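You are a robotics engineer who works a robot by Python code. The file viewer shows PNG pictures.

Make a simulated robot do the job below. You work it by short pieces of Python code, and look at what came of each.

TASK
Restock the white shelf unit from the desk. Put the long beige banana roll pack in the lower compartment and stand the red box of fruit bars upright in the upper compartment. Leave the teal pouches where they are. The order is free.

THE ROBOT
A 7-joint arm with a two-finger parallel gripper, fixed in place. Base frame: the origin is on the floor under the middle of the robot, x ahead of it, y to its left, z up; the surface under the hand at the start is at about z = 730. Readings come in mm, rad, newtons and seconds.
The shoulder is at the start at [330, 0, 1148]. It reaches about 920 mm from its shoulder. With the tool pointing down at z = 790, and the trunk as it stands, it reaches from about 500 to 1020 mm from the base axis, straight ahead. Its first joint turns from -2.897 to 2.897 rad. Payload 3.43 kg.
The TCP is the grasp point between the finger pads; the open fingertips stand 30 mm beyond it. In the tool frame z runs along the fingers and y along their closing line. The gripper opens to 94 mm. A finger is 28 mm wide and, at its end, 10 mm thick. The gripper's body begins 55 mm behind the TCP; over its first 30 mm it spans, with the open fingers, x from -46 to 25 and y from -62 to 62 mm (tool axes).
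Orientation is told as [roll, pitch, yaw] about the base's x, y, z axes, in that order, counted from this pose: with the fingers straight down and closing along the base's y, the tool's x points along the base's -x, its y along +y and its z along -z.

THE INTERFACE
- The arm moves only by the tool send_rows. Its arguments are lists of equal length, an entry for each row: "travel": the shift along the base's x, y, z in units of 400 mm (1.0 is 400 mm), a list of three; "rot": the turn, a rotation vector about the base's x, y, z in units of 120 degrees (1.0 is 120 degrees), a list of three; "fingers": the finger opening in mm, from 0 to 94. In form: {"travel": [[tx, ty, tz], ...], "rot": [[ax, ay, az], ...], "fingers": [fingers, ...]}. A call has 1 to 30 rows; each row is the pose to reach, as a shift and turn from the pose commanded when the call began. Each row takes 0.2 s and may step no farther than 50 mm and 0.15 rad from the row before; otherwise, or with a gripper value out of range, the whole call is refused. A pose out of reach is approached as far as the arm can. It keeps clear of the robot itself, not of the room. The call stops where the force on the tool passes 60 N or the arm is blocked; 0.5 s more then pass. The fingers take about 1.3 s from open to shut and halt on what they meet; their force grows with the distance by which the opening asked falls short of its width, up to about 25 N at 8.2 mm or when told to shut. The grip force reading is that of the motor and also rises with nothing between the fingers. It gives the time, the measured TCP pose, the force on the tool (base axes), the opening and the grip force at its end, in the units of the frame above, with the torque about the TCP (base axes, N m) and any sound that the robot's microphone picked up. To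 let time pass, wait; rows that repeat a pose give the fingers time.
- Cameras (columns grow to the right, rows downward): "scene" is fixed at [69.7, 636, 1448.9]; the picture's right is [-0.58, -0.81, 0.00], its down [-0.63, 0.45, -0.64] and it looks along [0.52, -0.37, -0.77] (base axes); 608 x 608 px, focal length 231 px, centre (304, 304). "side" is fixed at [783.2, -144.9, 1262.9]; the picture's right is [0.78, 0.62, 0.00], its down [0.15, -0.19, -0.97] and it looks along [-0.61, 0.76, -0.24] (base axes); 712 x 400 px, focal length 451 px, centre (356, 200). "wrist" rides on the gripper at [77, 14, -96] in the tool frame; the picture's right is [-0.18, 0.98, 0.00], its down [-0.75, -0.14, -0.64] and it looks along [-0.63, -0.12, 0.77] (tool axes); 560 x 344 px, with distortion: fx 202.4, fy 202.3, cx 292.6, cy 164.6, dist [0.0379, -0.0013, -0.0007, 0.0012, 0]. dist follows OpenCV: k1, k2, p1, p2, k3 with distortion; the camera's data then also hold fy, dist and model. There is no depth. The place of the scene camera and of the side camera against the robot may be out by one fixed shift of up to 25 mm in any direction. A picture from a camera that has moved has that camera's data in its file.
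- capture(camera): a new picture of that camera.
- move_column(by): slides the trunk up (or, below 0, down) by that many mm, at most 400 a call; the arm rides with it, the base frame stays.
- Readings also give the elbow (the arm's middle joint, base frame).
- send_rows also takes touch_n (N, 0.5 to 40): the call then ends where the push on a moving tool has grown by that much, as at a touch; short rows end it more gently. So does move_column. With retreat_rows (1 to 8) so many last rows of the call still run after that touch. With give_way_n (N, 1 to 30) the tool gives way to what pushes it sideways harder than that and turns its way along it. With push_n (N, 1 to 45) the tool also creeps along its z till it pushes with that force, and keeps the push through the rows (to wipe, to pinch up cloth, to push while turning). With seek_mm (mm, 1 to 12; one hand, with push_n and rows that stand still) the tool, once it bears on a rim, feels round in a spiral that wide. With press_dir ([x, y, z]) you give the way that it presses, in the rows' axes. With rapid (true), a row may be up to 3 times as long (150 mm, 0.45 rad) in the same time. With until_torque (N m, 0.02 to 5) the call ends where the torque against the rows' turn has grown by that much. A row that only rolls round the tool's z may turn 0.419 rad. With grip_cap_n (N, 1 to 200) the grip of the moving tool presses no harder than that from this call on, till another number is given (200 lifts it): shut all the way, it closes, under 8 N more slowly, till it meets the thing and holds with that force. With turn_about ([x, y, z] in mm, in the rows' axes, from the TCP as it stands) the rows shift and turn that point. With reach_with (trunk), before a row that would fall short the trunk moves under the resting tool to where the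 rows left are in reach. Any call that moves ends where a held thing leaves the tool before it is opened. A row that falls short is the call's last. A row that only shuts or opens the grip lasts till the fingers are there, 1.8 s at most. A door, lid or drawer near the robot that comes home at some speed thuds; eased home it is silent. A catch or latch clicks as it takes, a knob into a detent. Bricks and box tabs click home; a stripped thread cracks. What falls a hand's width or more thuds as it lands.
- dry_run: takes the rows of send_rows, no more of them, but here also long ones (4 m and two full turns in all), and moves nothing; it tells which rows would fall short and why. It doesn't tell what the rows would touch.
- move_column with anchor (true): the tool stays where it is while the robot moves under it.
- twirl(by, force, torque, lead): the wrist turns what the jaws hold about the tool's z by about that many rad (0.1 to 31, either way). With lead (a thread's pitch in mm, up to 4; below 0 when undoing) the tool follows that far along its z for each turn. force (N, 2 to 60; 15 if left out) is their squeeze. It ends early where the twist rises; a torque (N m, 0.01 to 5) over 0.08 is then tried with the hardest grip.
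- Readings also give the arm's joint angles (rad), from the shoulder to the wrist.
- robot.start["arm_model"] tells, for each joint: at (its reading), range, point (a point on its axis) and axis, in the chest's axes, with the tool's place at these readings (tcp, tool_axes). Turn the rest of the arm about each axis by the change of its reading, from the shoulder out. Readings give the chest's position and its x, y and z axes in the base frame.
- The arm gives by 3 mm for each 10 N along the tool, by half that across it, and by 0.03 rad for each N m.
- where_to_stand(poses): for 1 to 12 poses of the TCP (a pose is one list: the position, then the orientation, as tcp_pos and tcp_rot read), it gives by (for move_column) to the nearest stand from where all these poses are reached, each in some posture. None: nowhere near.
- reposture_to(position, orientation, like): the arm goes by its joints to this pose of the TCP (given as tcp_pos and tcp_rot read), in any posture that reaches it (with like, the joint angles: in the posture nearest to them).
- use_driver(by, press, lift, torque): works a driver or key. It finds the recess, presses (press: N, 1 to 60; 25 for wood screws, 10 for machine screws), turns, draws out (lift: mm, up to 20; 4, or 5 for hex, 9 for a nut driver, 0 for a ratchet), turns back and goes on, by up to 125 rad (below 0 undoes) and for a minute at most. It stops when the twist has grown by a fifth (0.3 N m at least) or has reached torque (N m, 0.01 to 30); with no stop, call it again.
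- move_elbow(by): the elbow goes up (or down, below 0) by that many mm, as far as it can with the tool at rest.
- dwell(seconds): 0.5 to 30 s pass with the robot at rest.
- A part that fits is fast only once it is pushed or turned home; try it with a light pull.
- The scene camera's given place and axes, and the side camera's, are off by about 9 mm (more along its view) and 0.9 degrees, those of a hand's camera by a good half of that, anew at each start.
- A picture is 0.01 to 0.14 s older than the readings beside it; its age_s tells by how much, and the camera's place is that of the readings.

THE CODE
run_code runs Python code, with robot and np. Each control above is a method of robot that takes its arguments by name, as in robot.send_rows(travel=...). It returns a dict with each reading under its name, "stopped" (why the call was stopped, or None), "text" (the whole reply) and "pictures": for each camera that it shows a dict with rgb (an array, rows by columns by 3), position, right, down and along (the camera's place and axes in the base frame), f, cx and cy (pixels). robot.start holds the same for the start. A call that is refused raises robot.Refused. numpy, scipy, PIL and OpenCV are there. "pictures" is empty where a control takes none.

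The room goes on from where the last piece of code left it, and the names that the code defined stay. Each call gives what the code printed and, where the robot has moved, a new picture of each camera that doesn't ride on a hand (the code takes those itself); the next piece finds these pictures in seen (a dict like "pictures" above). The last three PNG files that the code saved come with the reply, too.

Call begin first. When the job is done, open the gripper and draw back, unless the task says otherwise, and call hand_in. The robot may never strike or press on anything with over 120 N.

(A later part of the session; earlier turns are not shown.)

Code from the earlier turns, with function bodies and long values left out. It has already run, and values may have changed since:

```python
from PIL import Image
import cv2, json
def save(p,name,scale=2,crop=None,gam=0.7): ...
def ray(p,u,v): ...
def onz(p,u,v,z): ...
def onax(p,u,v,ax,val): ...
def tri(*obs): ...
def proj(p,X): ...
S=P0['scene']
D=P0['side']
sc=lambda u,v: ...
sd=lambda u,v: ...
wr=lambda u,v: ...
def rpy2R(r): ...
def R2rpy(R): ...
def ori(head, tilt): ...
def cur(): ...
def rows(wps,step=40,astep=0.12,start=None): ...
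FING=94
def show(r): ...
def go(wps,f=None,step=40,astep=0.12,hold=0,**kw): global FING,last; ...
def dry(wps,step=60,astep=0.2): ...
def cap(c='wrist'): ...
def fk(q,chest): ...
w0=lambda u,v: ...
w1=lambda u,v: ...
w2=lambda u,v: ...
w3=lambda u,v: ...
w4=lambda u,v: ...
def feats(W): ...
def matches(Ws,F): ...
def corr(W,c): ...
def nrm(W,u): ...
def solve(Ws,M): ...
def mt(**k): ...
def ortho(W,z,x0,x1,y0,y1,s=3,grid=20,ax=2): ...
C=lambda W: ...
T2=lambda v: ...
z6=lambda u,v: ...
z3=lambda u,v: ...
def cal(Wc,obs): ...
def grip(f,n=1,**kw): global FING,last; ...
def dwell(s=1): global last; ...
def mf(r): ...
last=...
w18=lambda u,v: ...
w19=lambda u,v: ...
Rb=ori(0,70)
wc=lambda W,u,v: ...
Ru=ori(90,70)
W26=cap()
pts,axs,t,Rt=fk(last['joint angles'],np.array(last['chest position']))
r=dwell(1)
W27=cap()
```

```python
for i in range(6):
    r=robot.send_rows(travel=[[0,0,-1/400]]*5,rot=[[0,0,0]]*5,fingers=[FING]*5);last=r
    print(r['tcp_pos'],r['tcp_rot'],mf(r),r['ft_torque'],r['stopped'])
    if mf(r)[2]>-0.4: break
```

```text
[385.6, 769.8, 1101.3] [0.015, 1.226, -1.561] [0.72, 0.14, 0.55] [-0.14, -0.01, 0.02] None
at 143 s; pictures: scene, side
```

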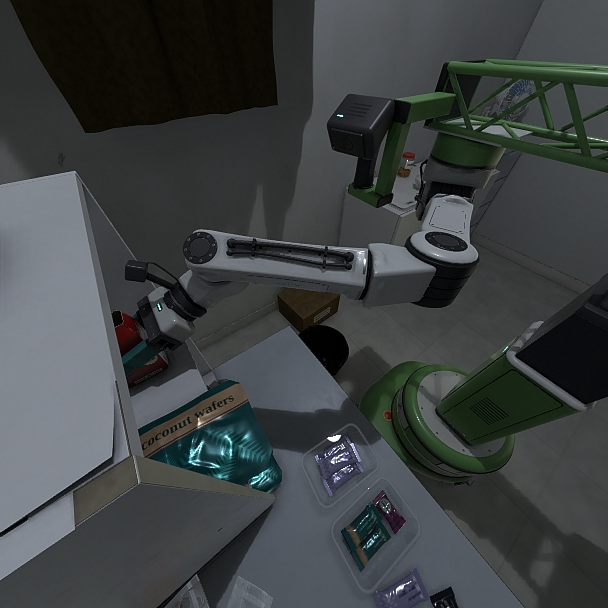

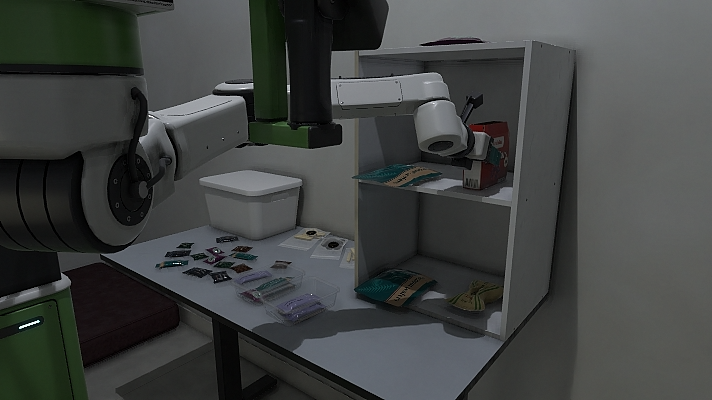

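```python
grip(55,3);grip(90,3)
W28=cap();save(W28,'a.png',2)
p,Rt=cur()
go([((p[0],690,p[2]+4),Ru)],step=10,touch_n=3)
W29=cap();save(W29,'b.png',2)
save(cap('side'),'c.png',6,(400,70,560,230))
```

```text
{'stopped': None, 't': 144.2, 'tcp_pos': [384.1, 769.6, 1100.7], 'tcp_rot': [0.015, 1.226, -1.561], 'ft_force': [-0.2, 0.9, -0.2], 'ft_torque': [-0.02, 0.02, -0.01], 'width': 54.5, 'grip_force': 0.0, 'joint angles': [-2.14, 1.698, 1.552, 1.309, -0.654, -0.829, 1.984], 'elbow': [163.4, 329.9, 1205.7], 'chest position': [329.4, 0.1, 1156.6]} []
{'stopped': None, 't': 145.8, 'tcp_pos': [385.6, 769.0, 1101.0], 'tcp_rot': [0.015, 1.224, -1.561], 'ft_force': [-0.3, 0.3, 0.0], 'ft_torque': [0.0, -0.01, 0.01], 'width': 89.4, 'grip_force': 0.1, 'joint angles': [-2.14, 1.7, 1.552, 1.307, -0.656, -0.829, 1.986], 'elbow': [163.4, 329.9, 1205.7], 'chest position': [329.4, 0.1, 1156.7]} []
{'stopped': None, 't': 149.4, 'tcp_pos': [385.2, 689.6, 1104.8], 'tcp_rot': [0.015, 1.226, -1.561], 'ft_force': [0.6, 0.4, 0.3], 'ft_torque': [0.01, 0.0, 0.01], 'width': 89.4, 'grip_force': 0.1, 'joint angles': [-2.286, 1.726, 1.518, 1.674, -0.597, -1.018, 1.838], 'elbow': [116.4, 301.4, 1215.9], 'chest position': [329.4, 0.1, 1156.7]} []
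at 149 s; pictures: scene, side, a.png, b.png, c.png
```

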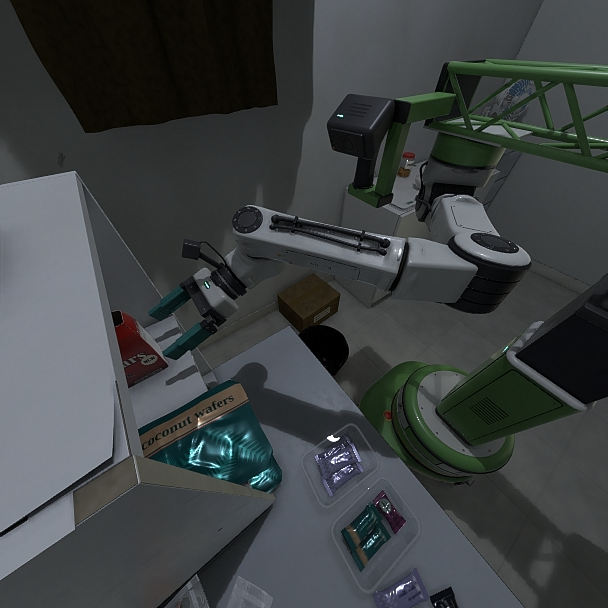

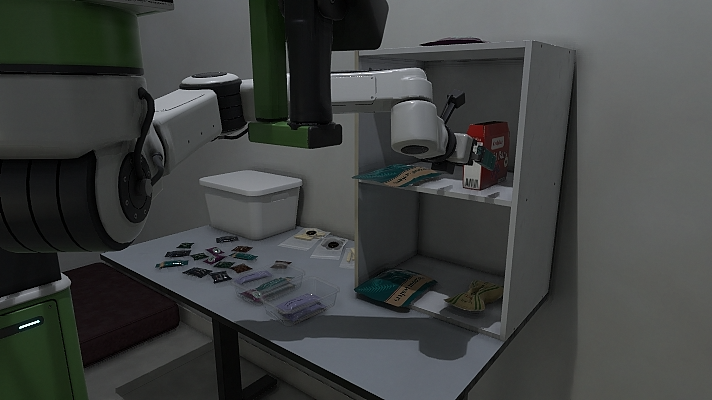

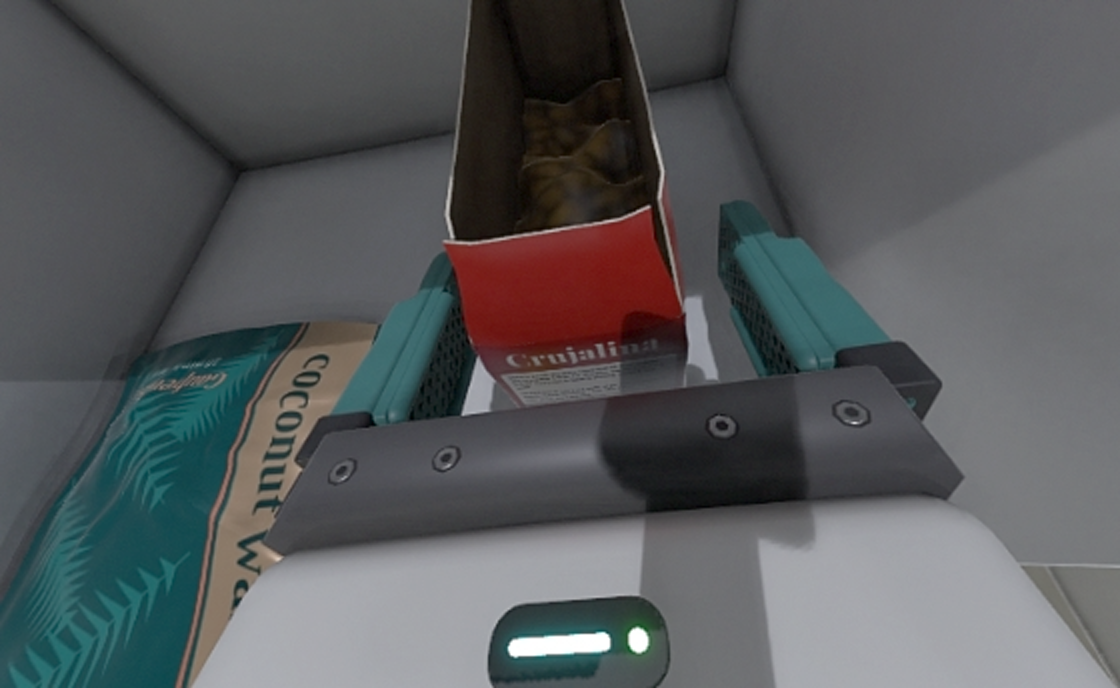

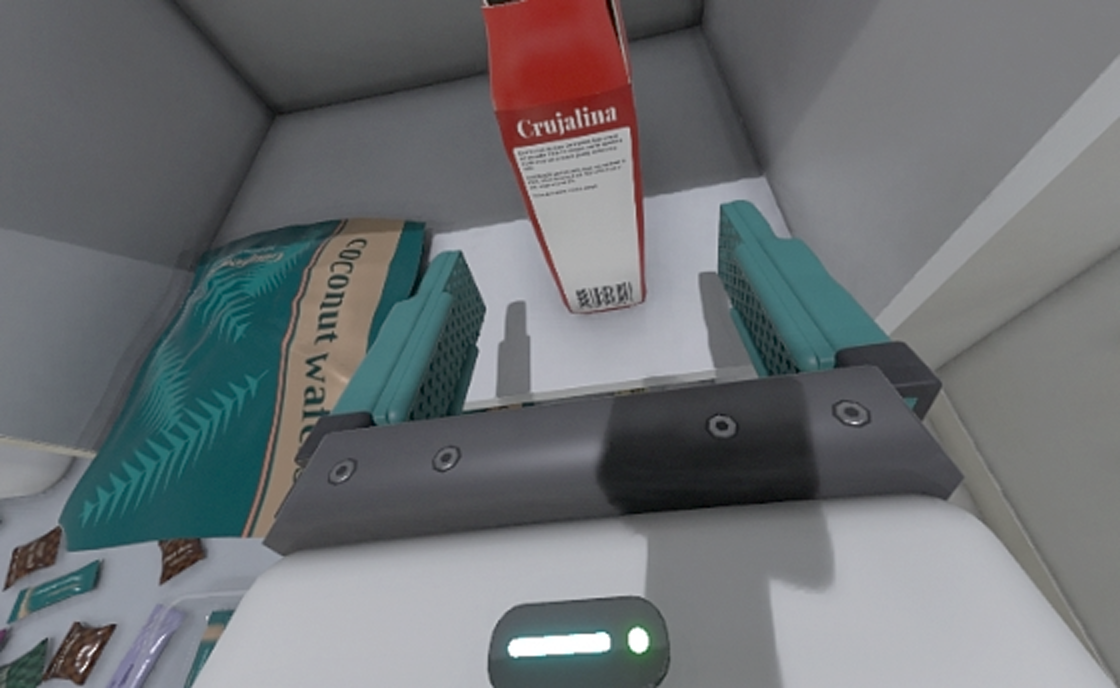

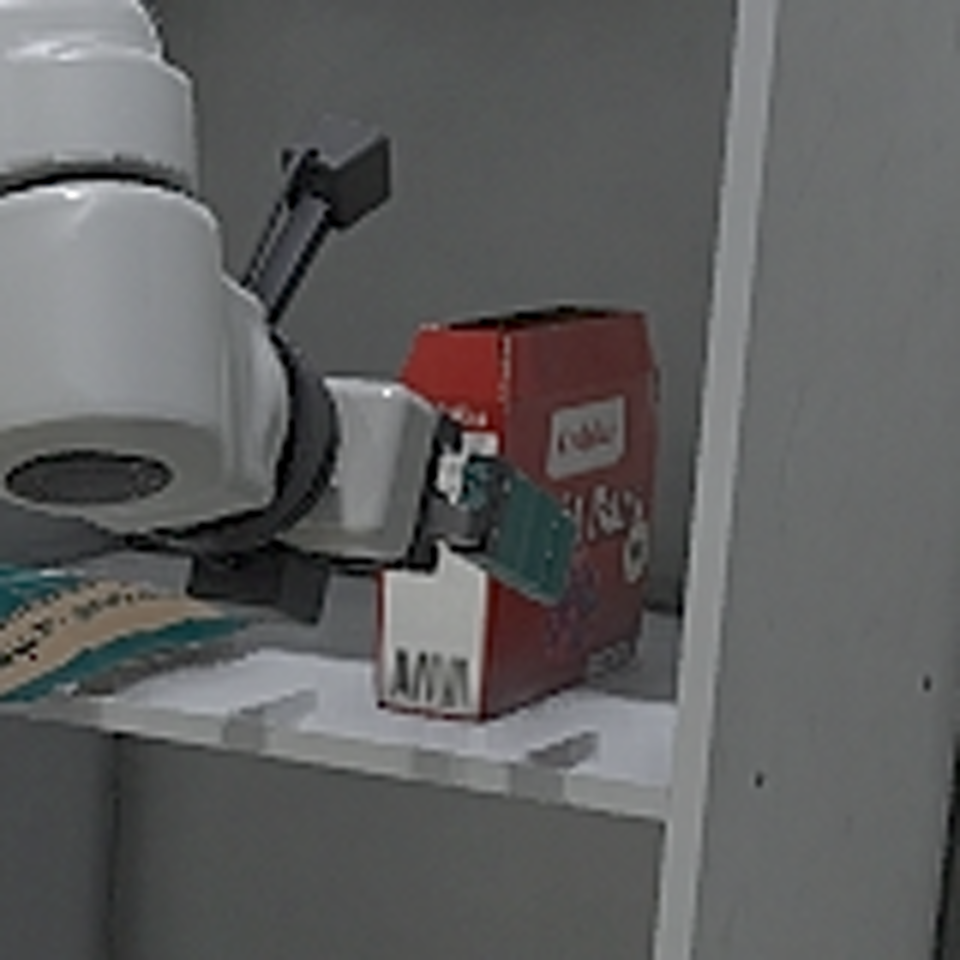

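```python
go([((385,540,1110),Ru),((350,500,1080),ori(90,65))],f=94,step=25,hold=1)
W30=cap();save(W30,'a.png',2)
go([((300,470,1150),ori(135,25)),((250,470,1200),ori(180,0))],step=25,astep=0.1,hold=1)
dwell(3)
a=cap('side');b=cap('scene')
g=lambda x:(255*(x/255.)**.7).astype(np.uint8)
Image.fromarray(cv2.resize(np.vstack([g(D['rgb'][20:,100:620]),g(a['rgb'][20:,100:620])]),None,fx=1.8,fy=1.8,interpolation=cv2.INTER_CUBIC)).save('b.png')
Image.fromarray(cv2.resize(np.hstack([g(S['rgb'][280:,100:480]),g(b['rgb'][280:,100:480])]),None,fx=2,fy=2,interpolation=cv2.INTER_CUBIC)).save('c.png')
```

```text
{'stopped': None, 't': 151.5, 'tcp_pos': [350.1, 499.7, 1080.4], 'tcp_rot': [-0.007, 1.131, -1.575], 'ft_force': [0.3, 0.8, 0.0], 'ft_torque': [-0.02, 0.0, 0.03], 'width': 93.5, 'grip_force': 0.1, 'joint angles': [-2.595, 1.77, 1.456, 2.323, -0.663, -1.311, 1.639], 'elbow': [39.6, 221.5, 1235.1], 'chest position': [329.8, 0.0, 1157.3]} []
{'stopped': None, 't': 156.1, 'tcp_pos': [249.9, 471.7, 1200.6], 'tcp_rot': [-0.004, -0.009, -0.003], 'ft_force': [0.6, 1.1, 1.1], 'ft_torque': [0.0, 0.01, 0.02], 'width': 93.5, 'grip_force': 0.0, 'joint angles': [-2.543, 1.892, 1.262, 1.428, -1.871, -1.908, 1.014], 'elbow': [63.6, 225.6, 1286.2], 'chest position': [329.8, 0.1, 1157.4]} []
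{'stopped': None, 't': 159.1, 'tcp_pos': [250.0, 471.8, 1200.5], 'tcp_rot': [-0.004, -0.009, -0.003], 'ft_force': [0.8, 0.2, -0.5], 'ft_torque': [0.0, 0.0, 0.02], 'width': 93.5, 'grip_force': 0.1, 'joint angles': [-2.543, 1.892, 1.264, 1.428, -1.871, -1.908, 1.014], 'elbow': [63.6, 225.6, 1286.2], 'chest position': [329.8, 0.1, 1157.4]} []
at 159 s; pictures: scene, side, a.png, b.png, c.png
```

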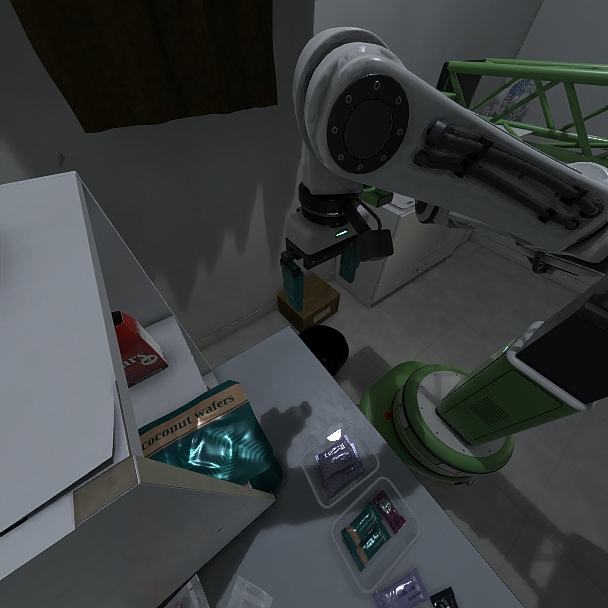

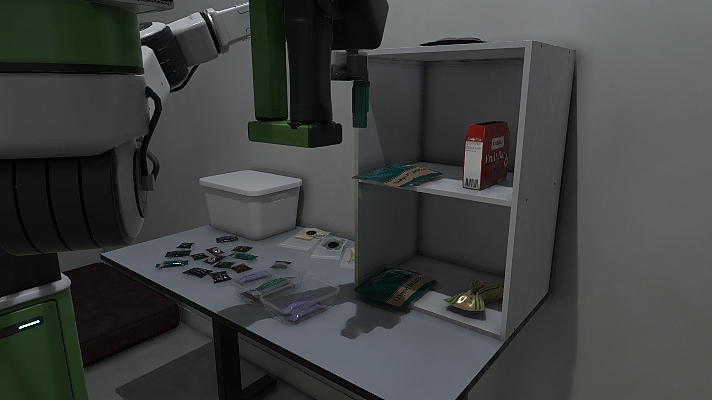

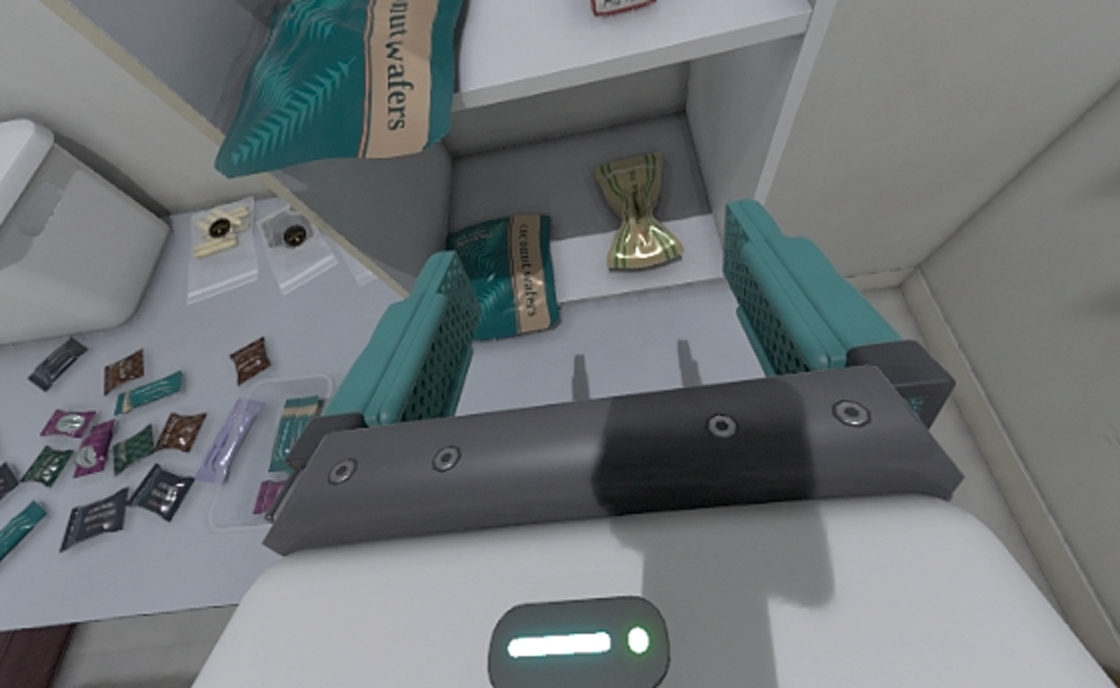

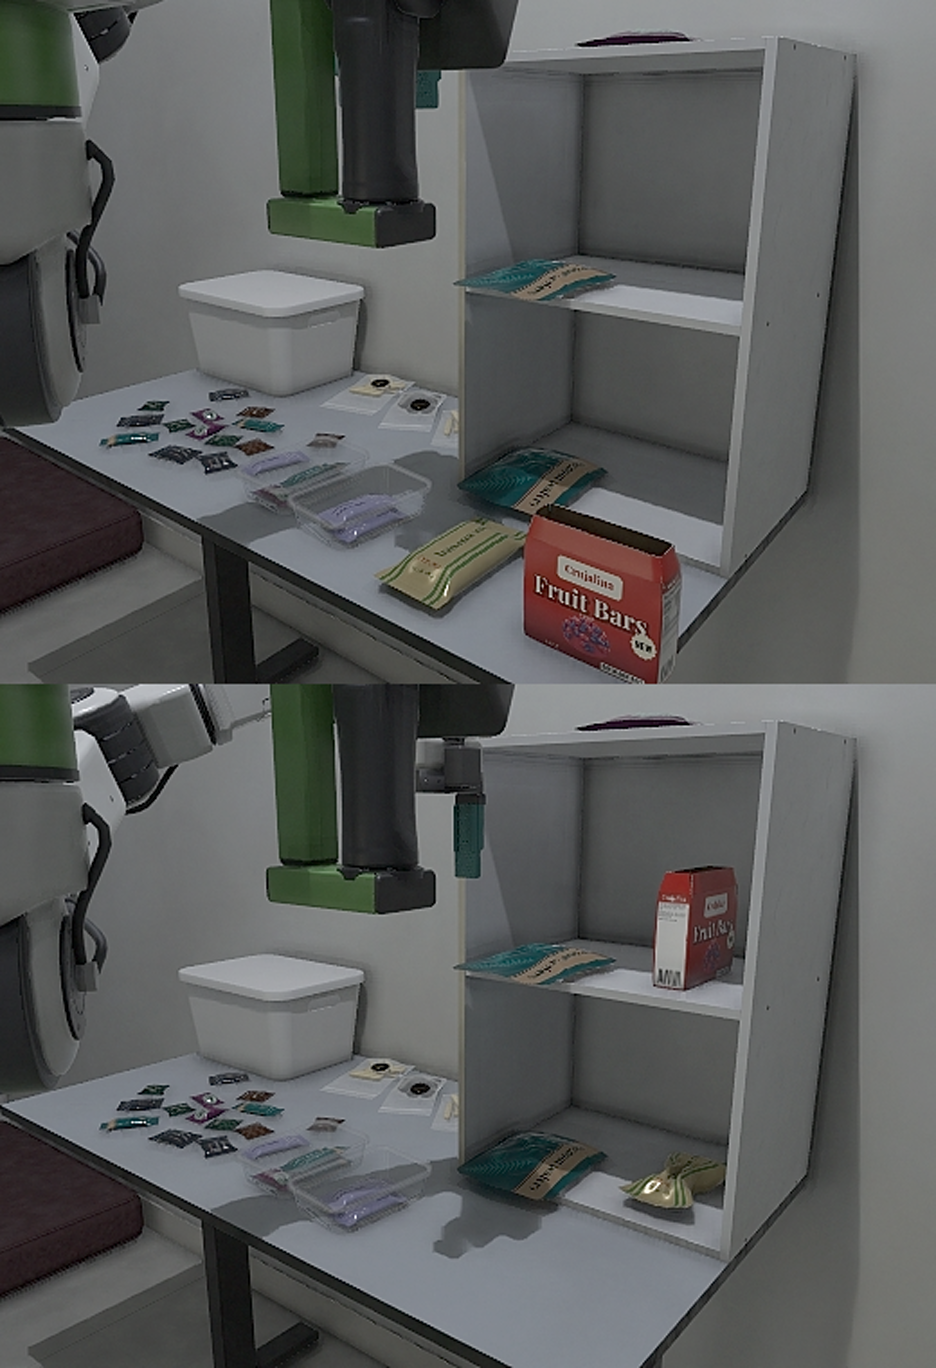

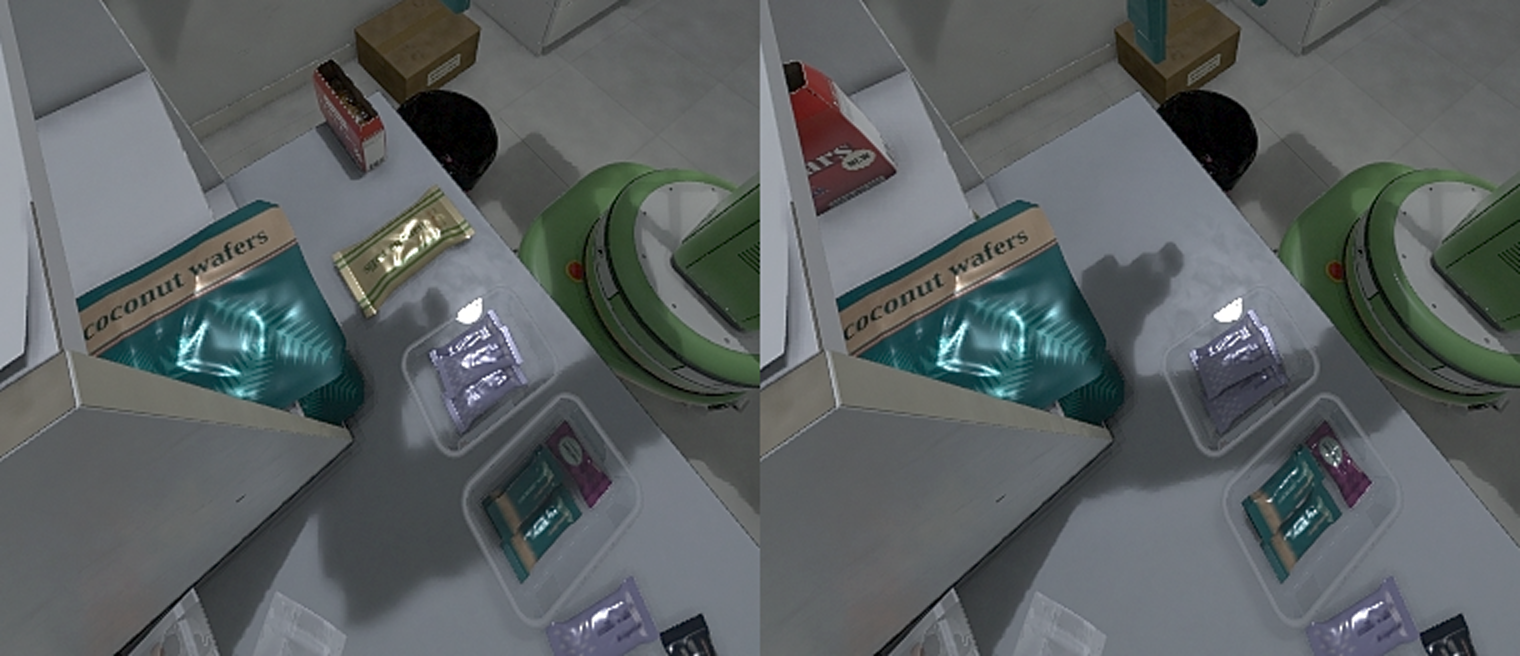

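Request:
hand_in()

```text
Handed in.
```

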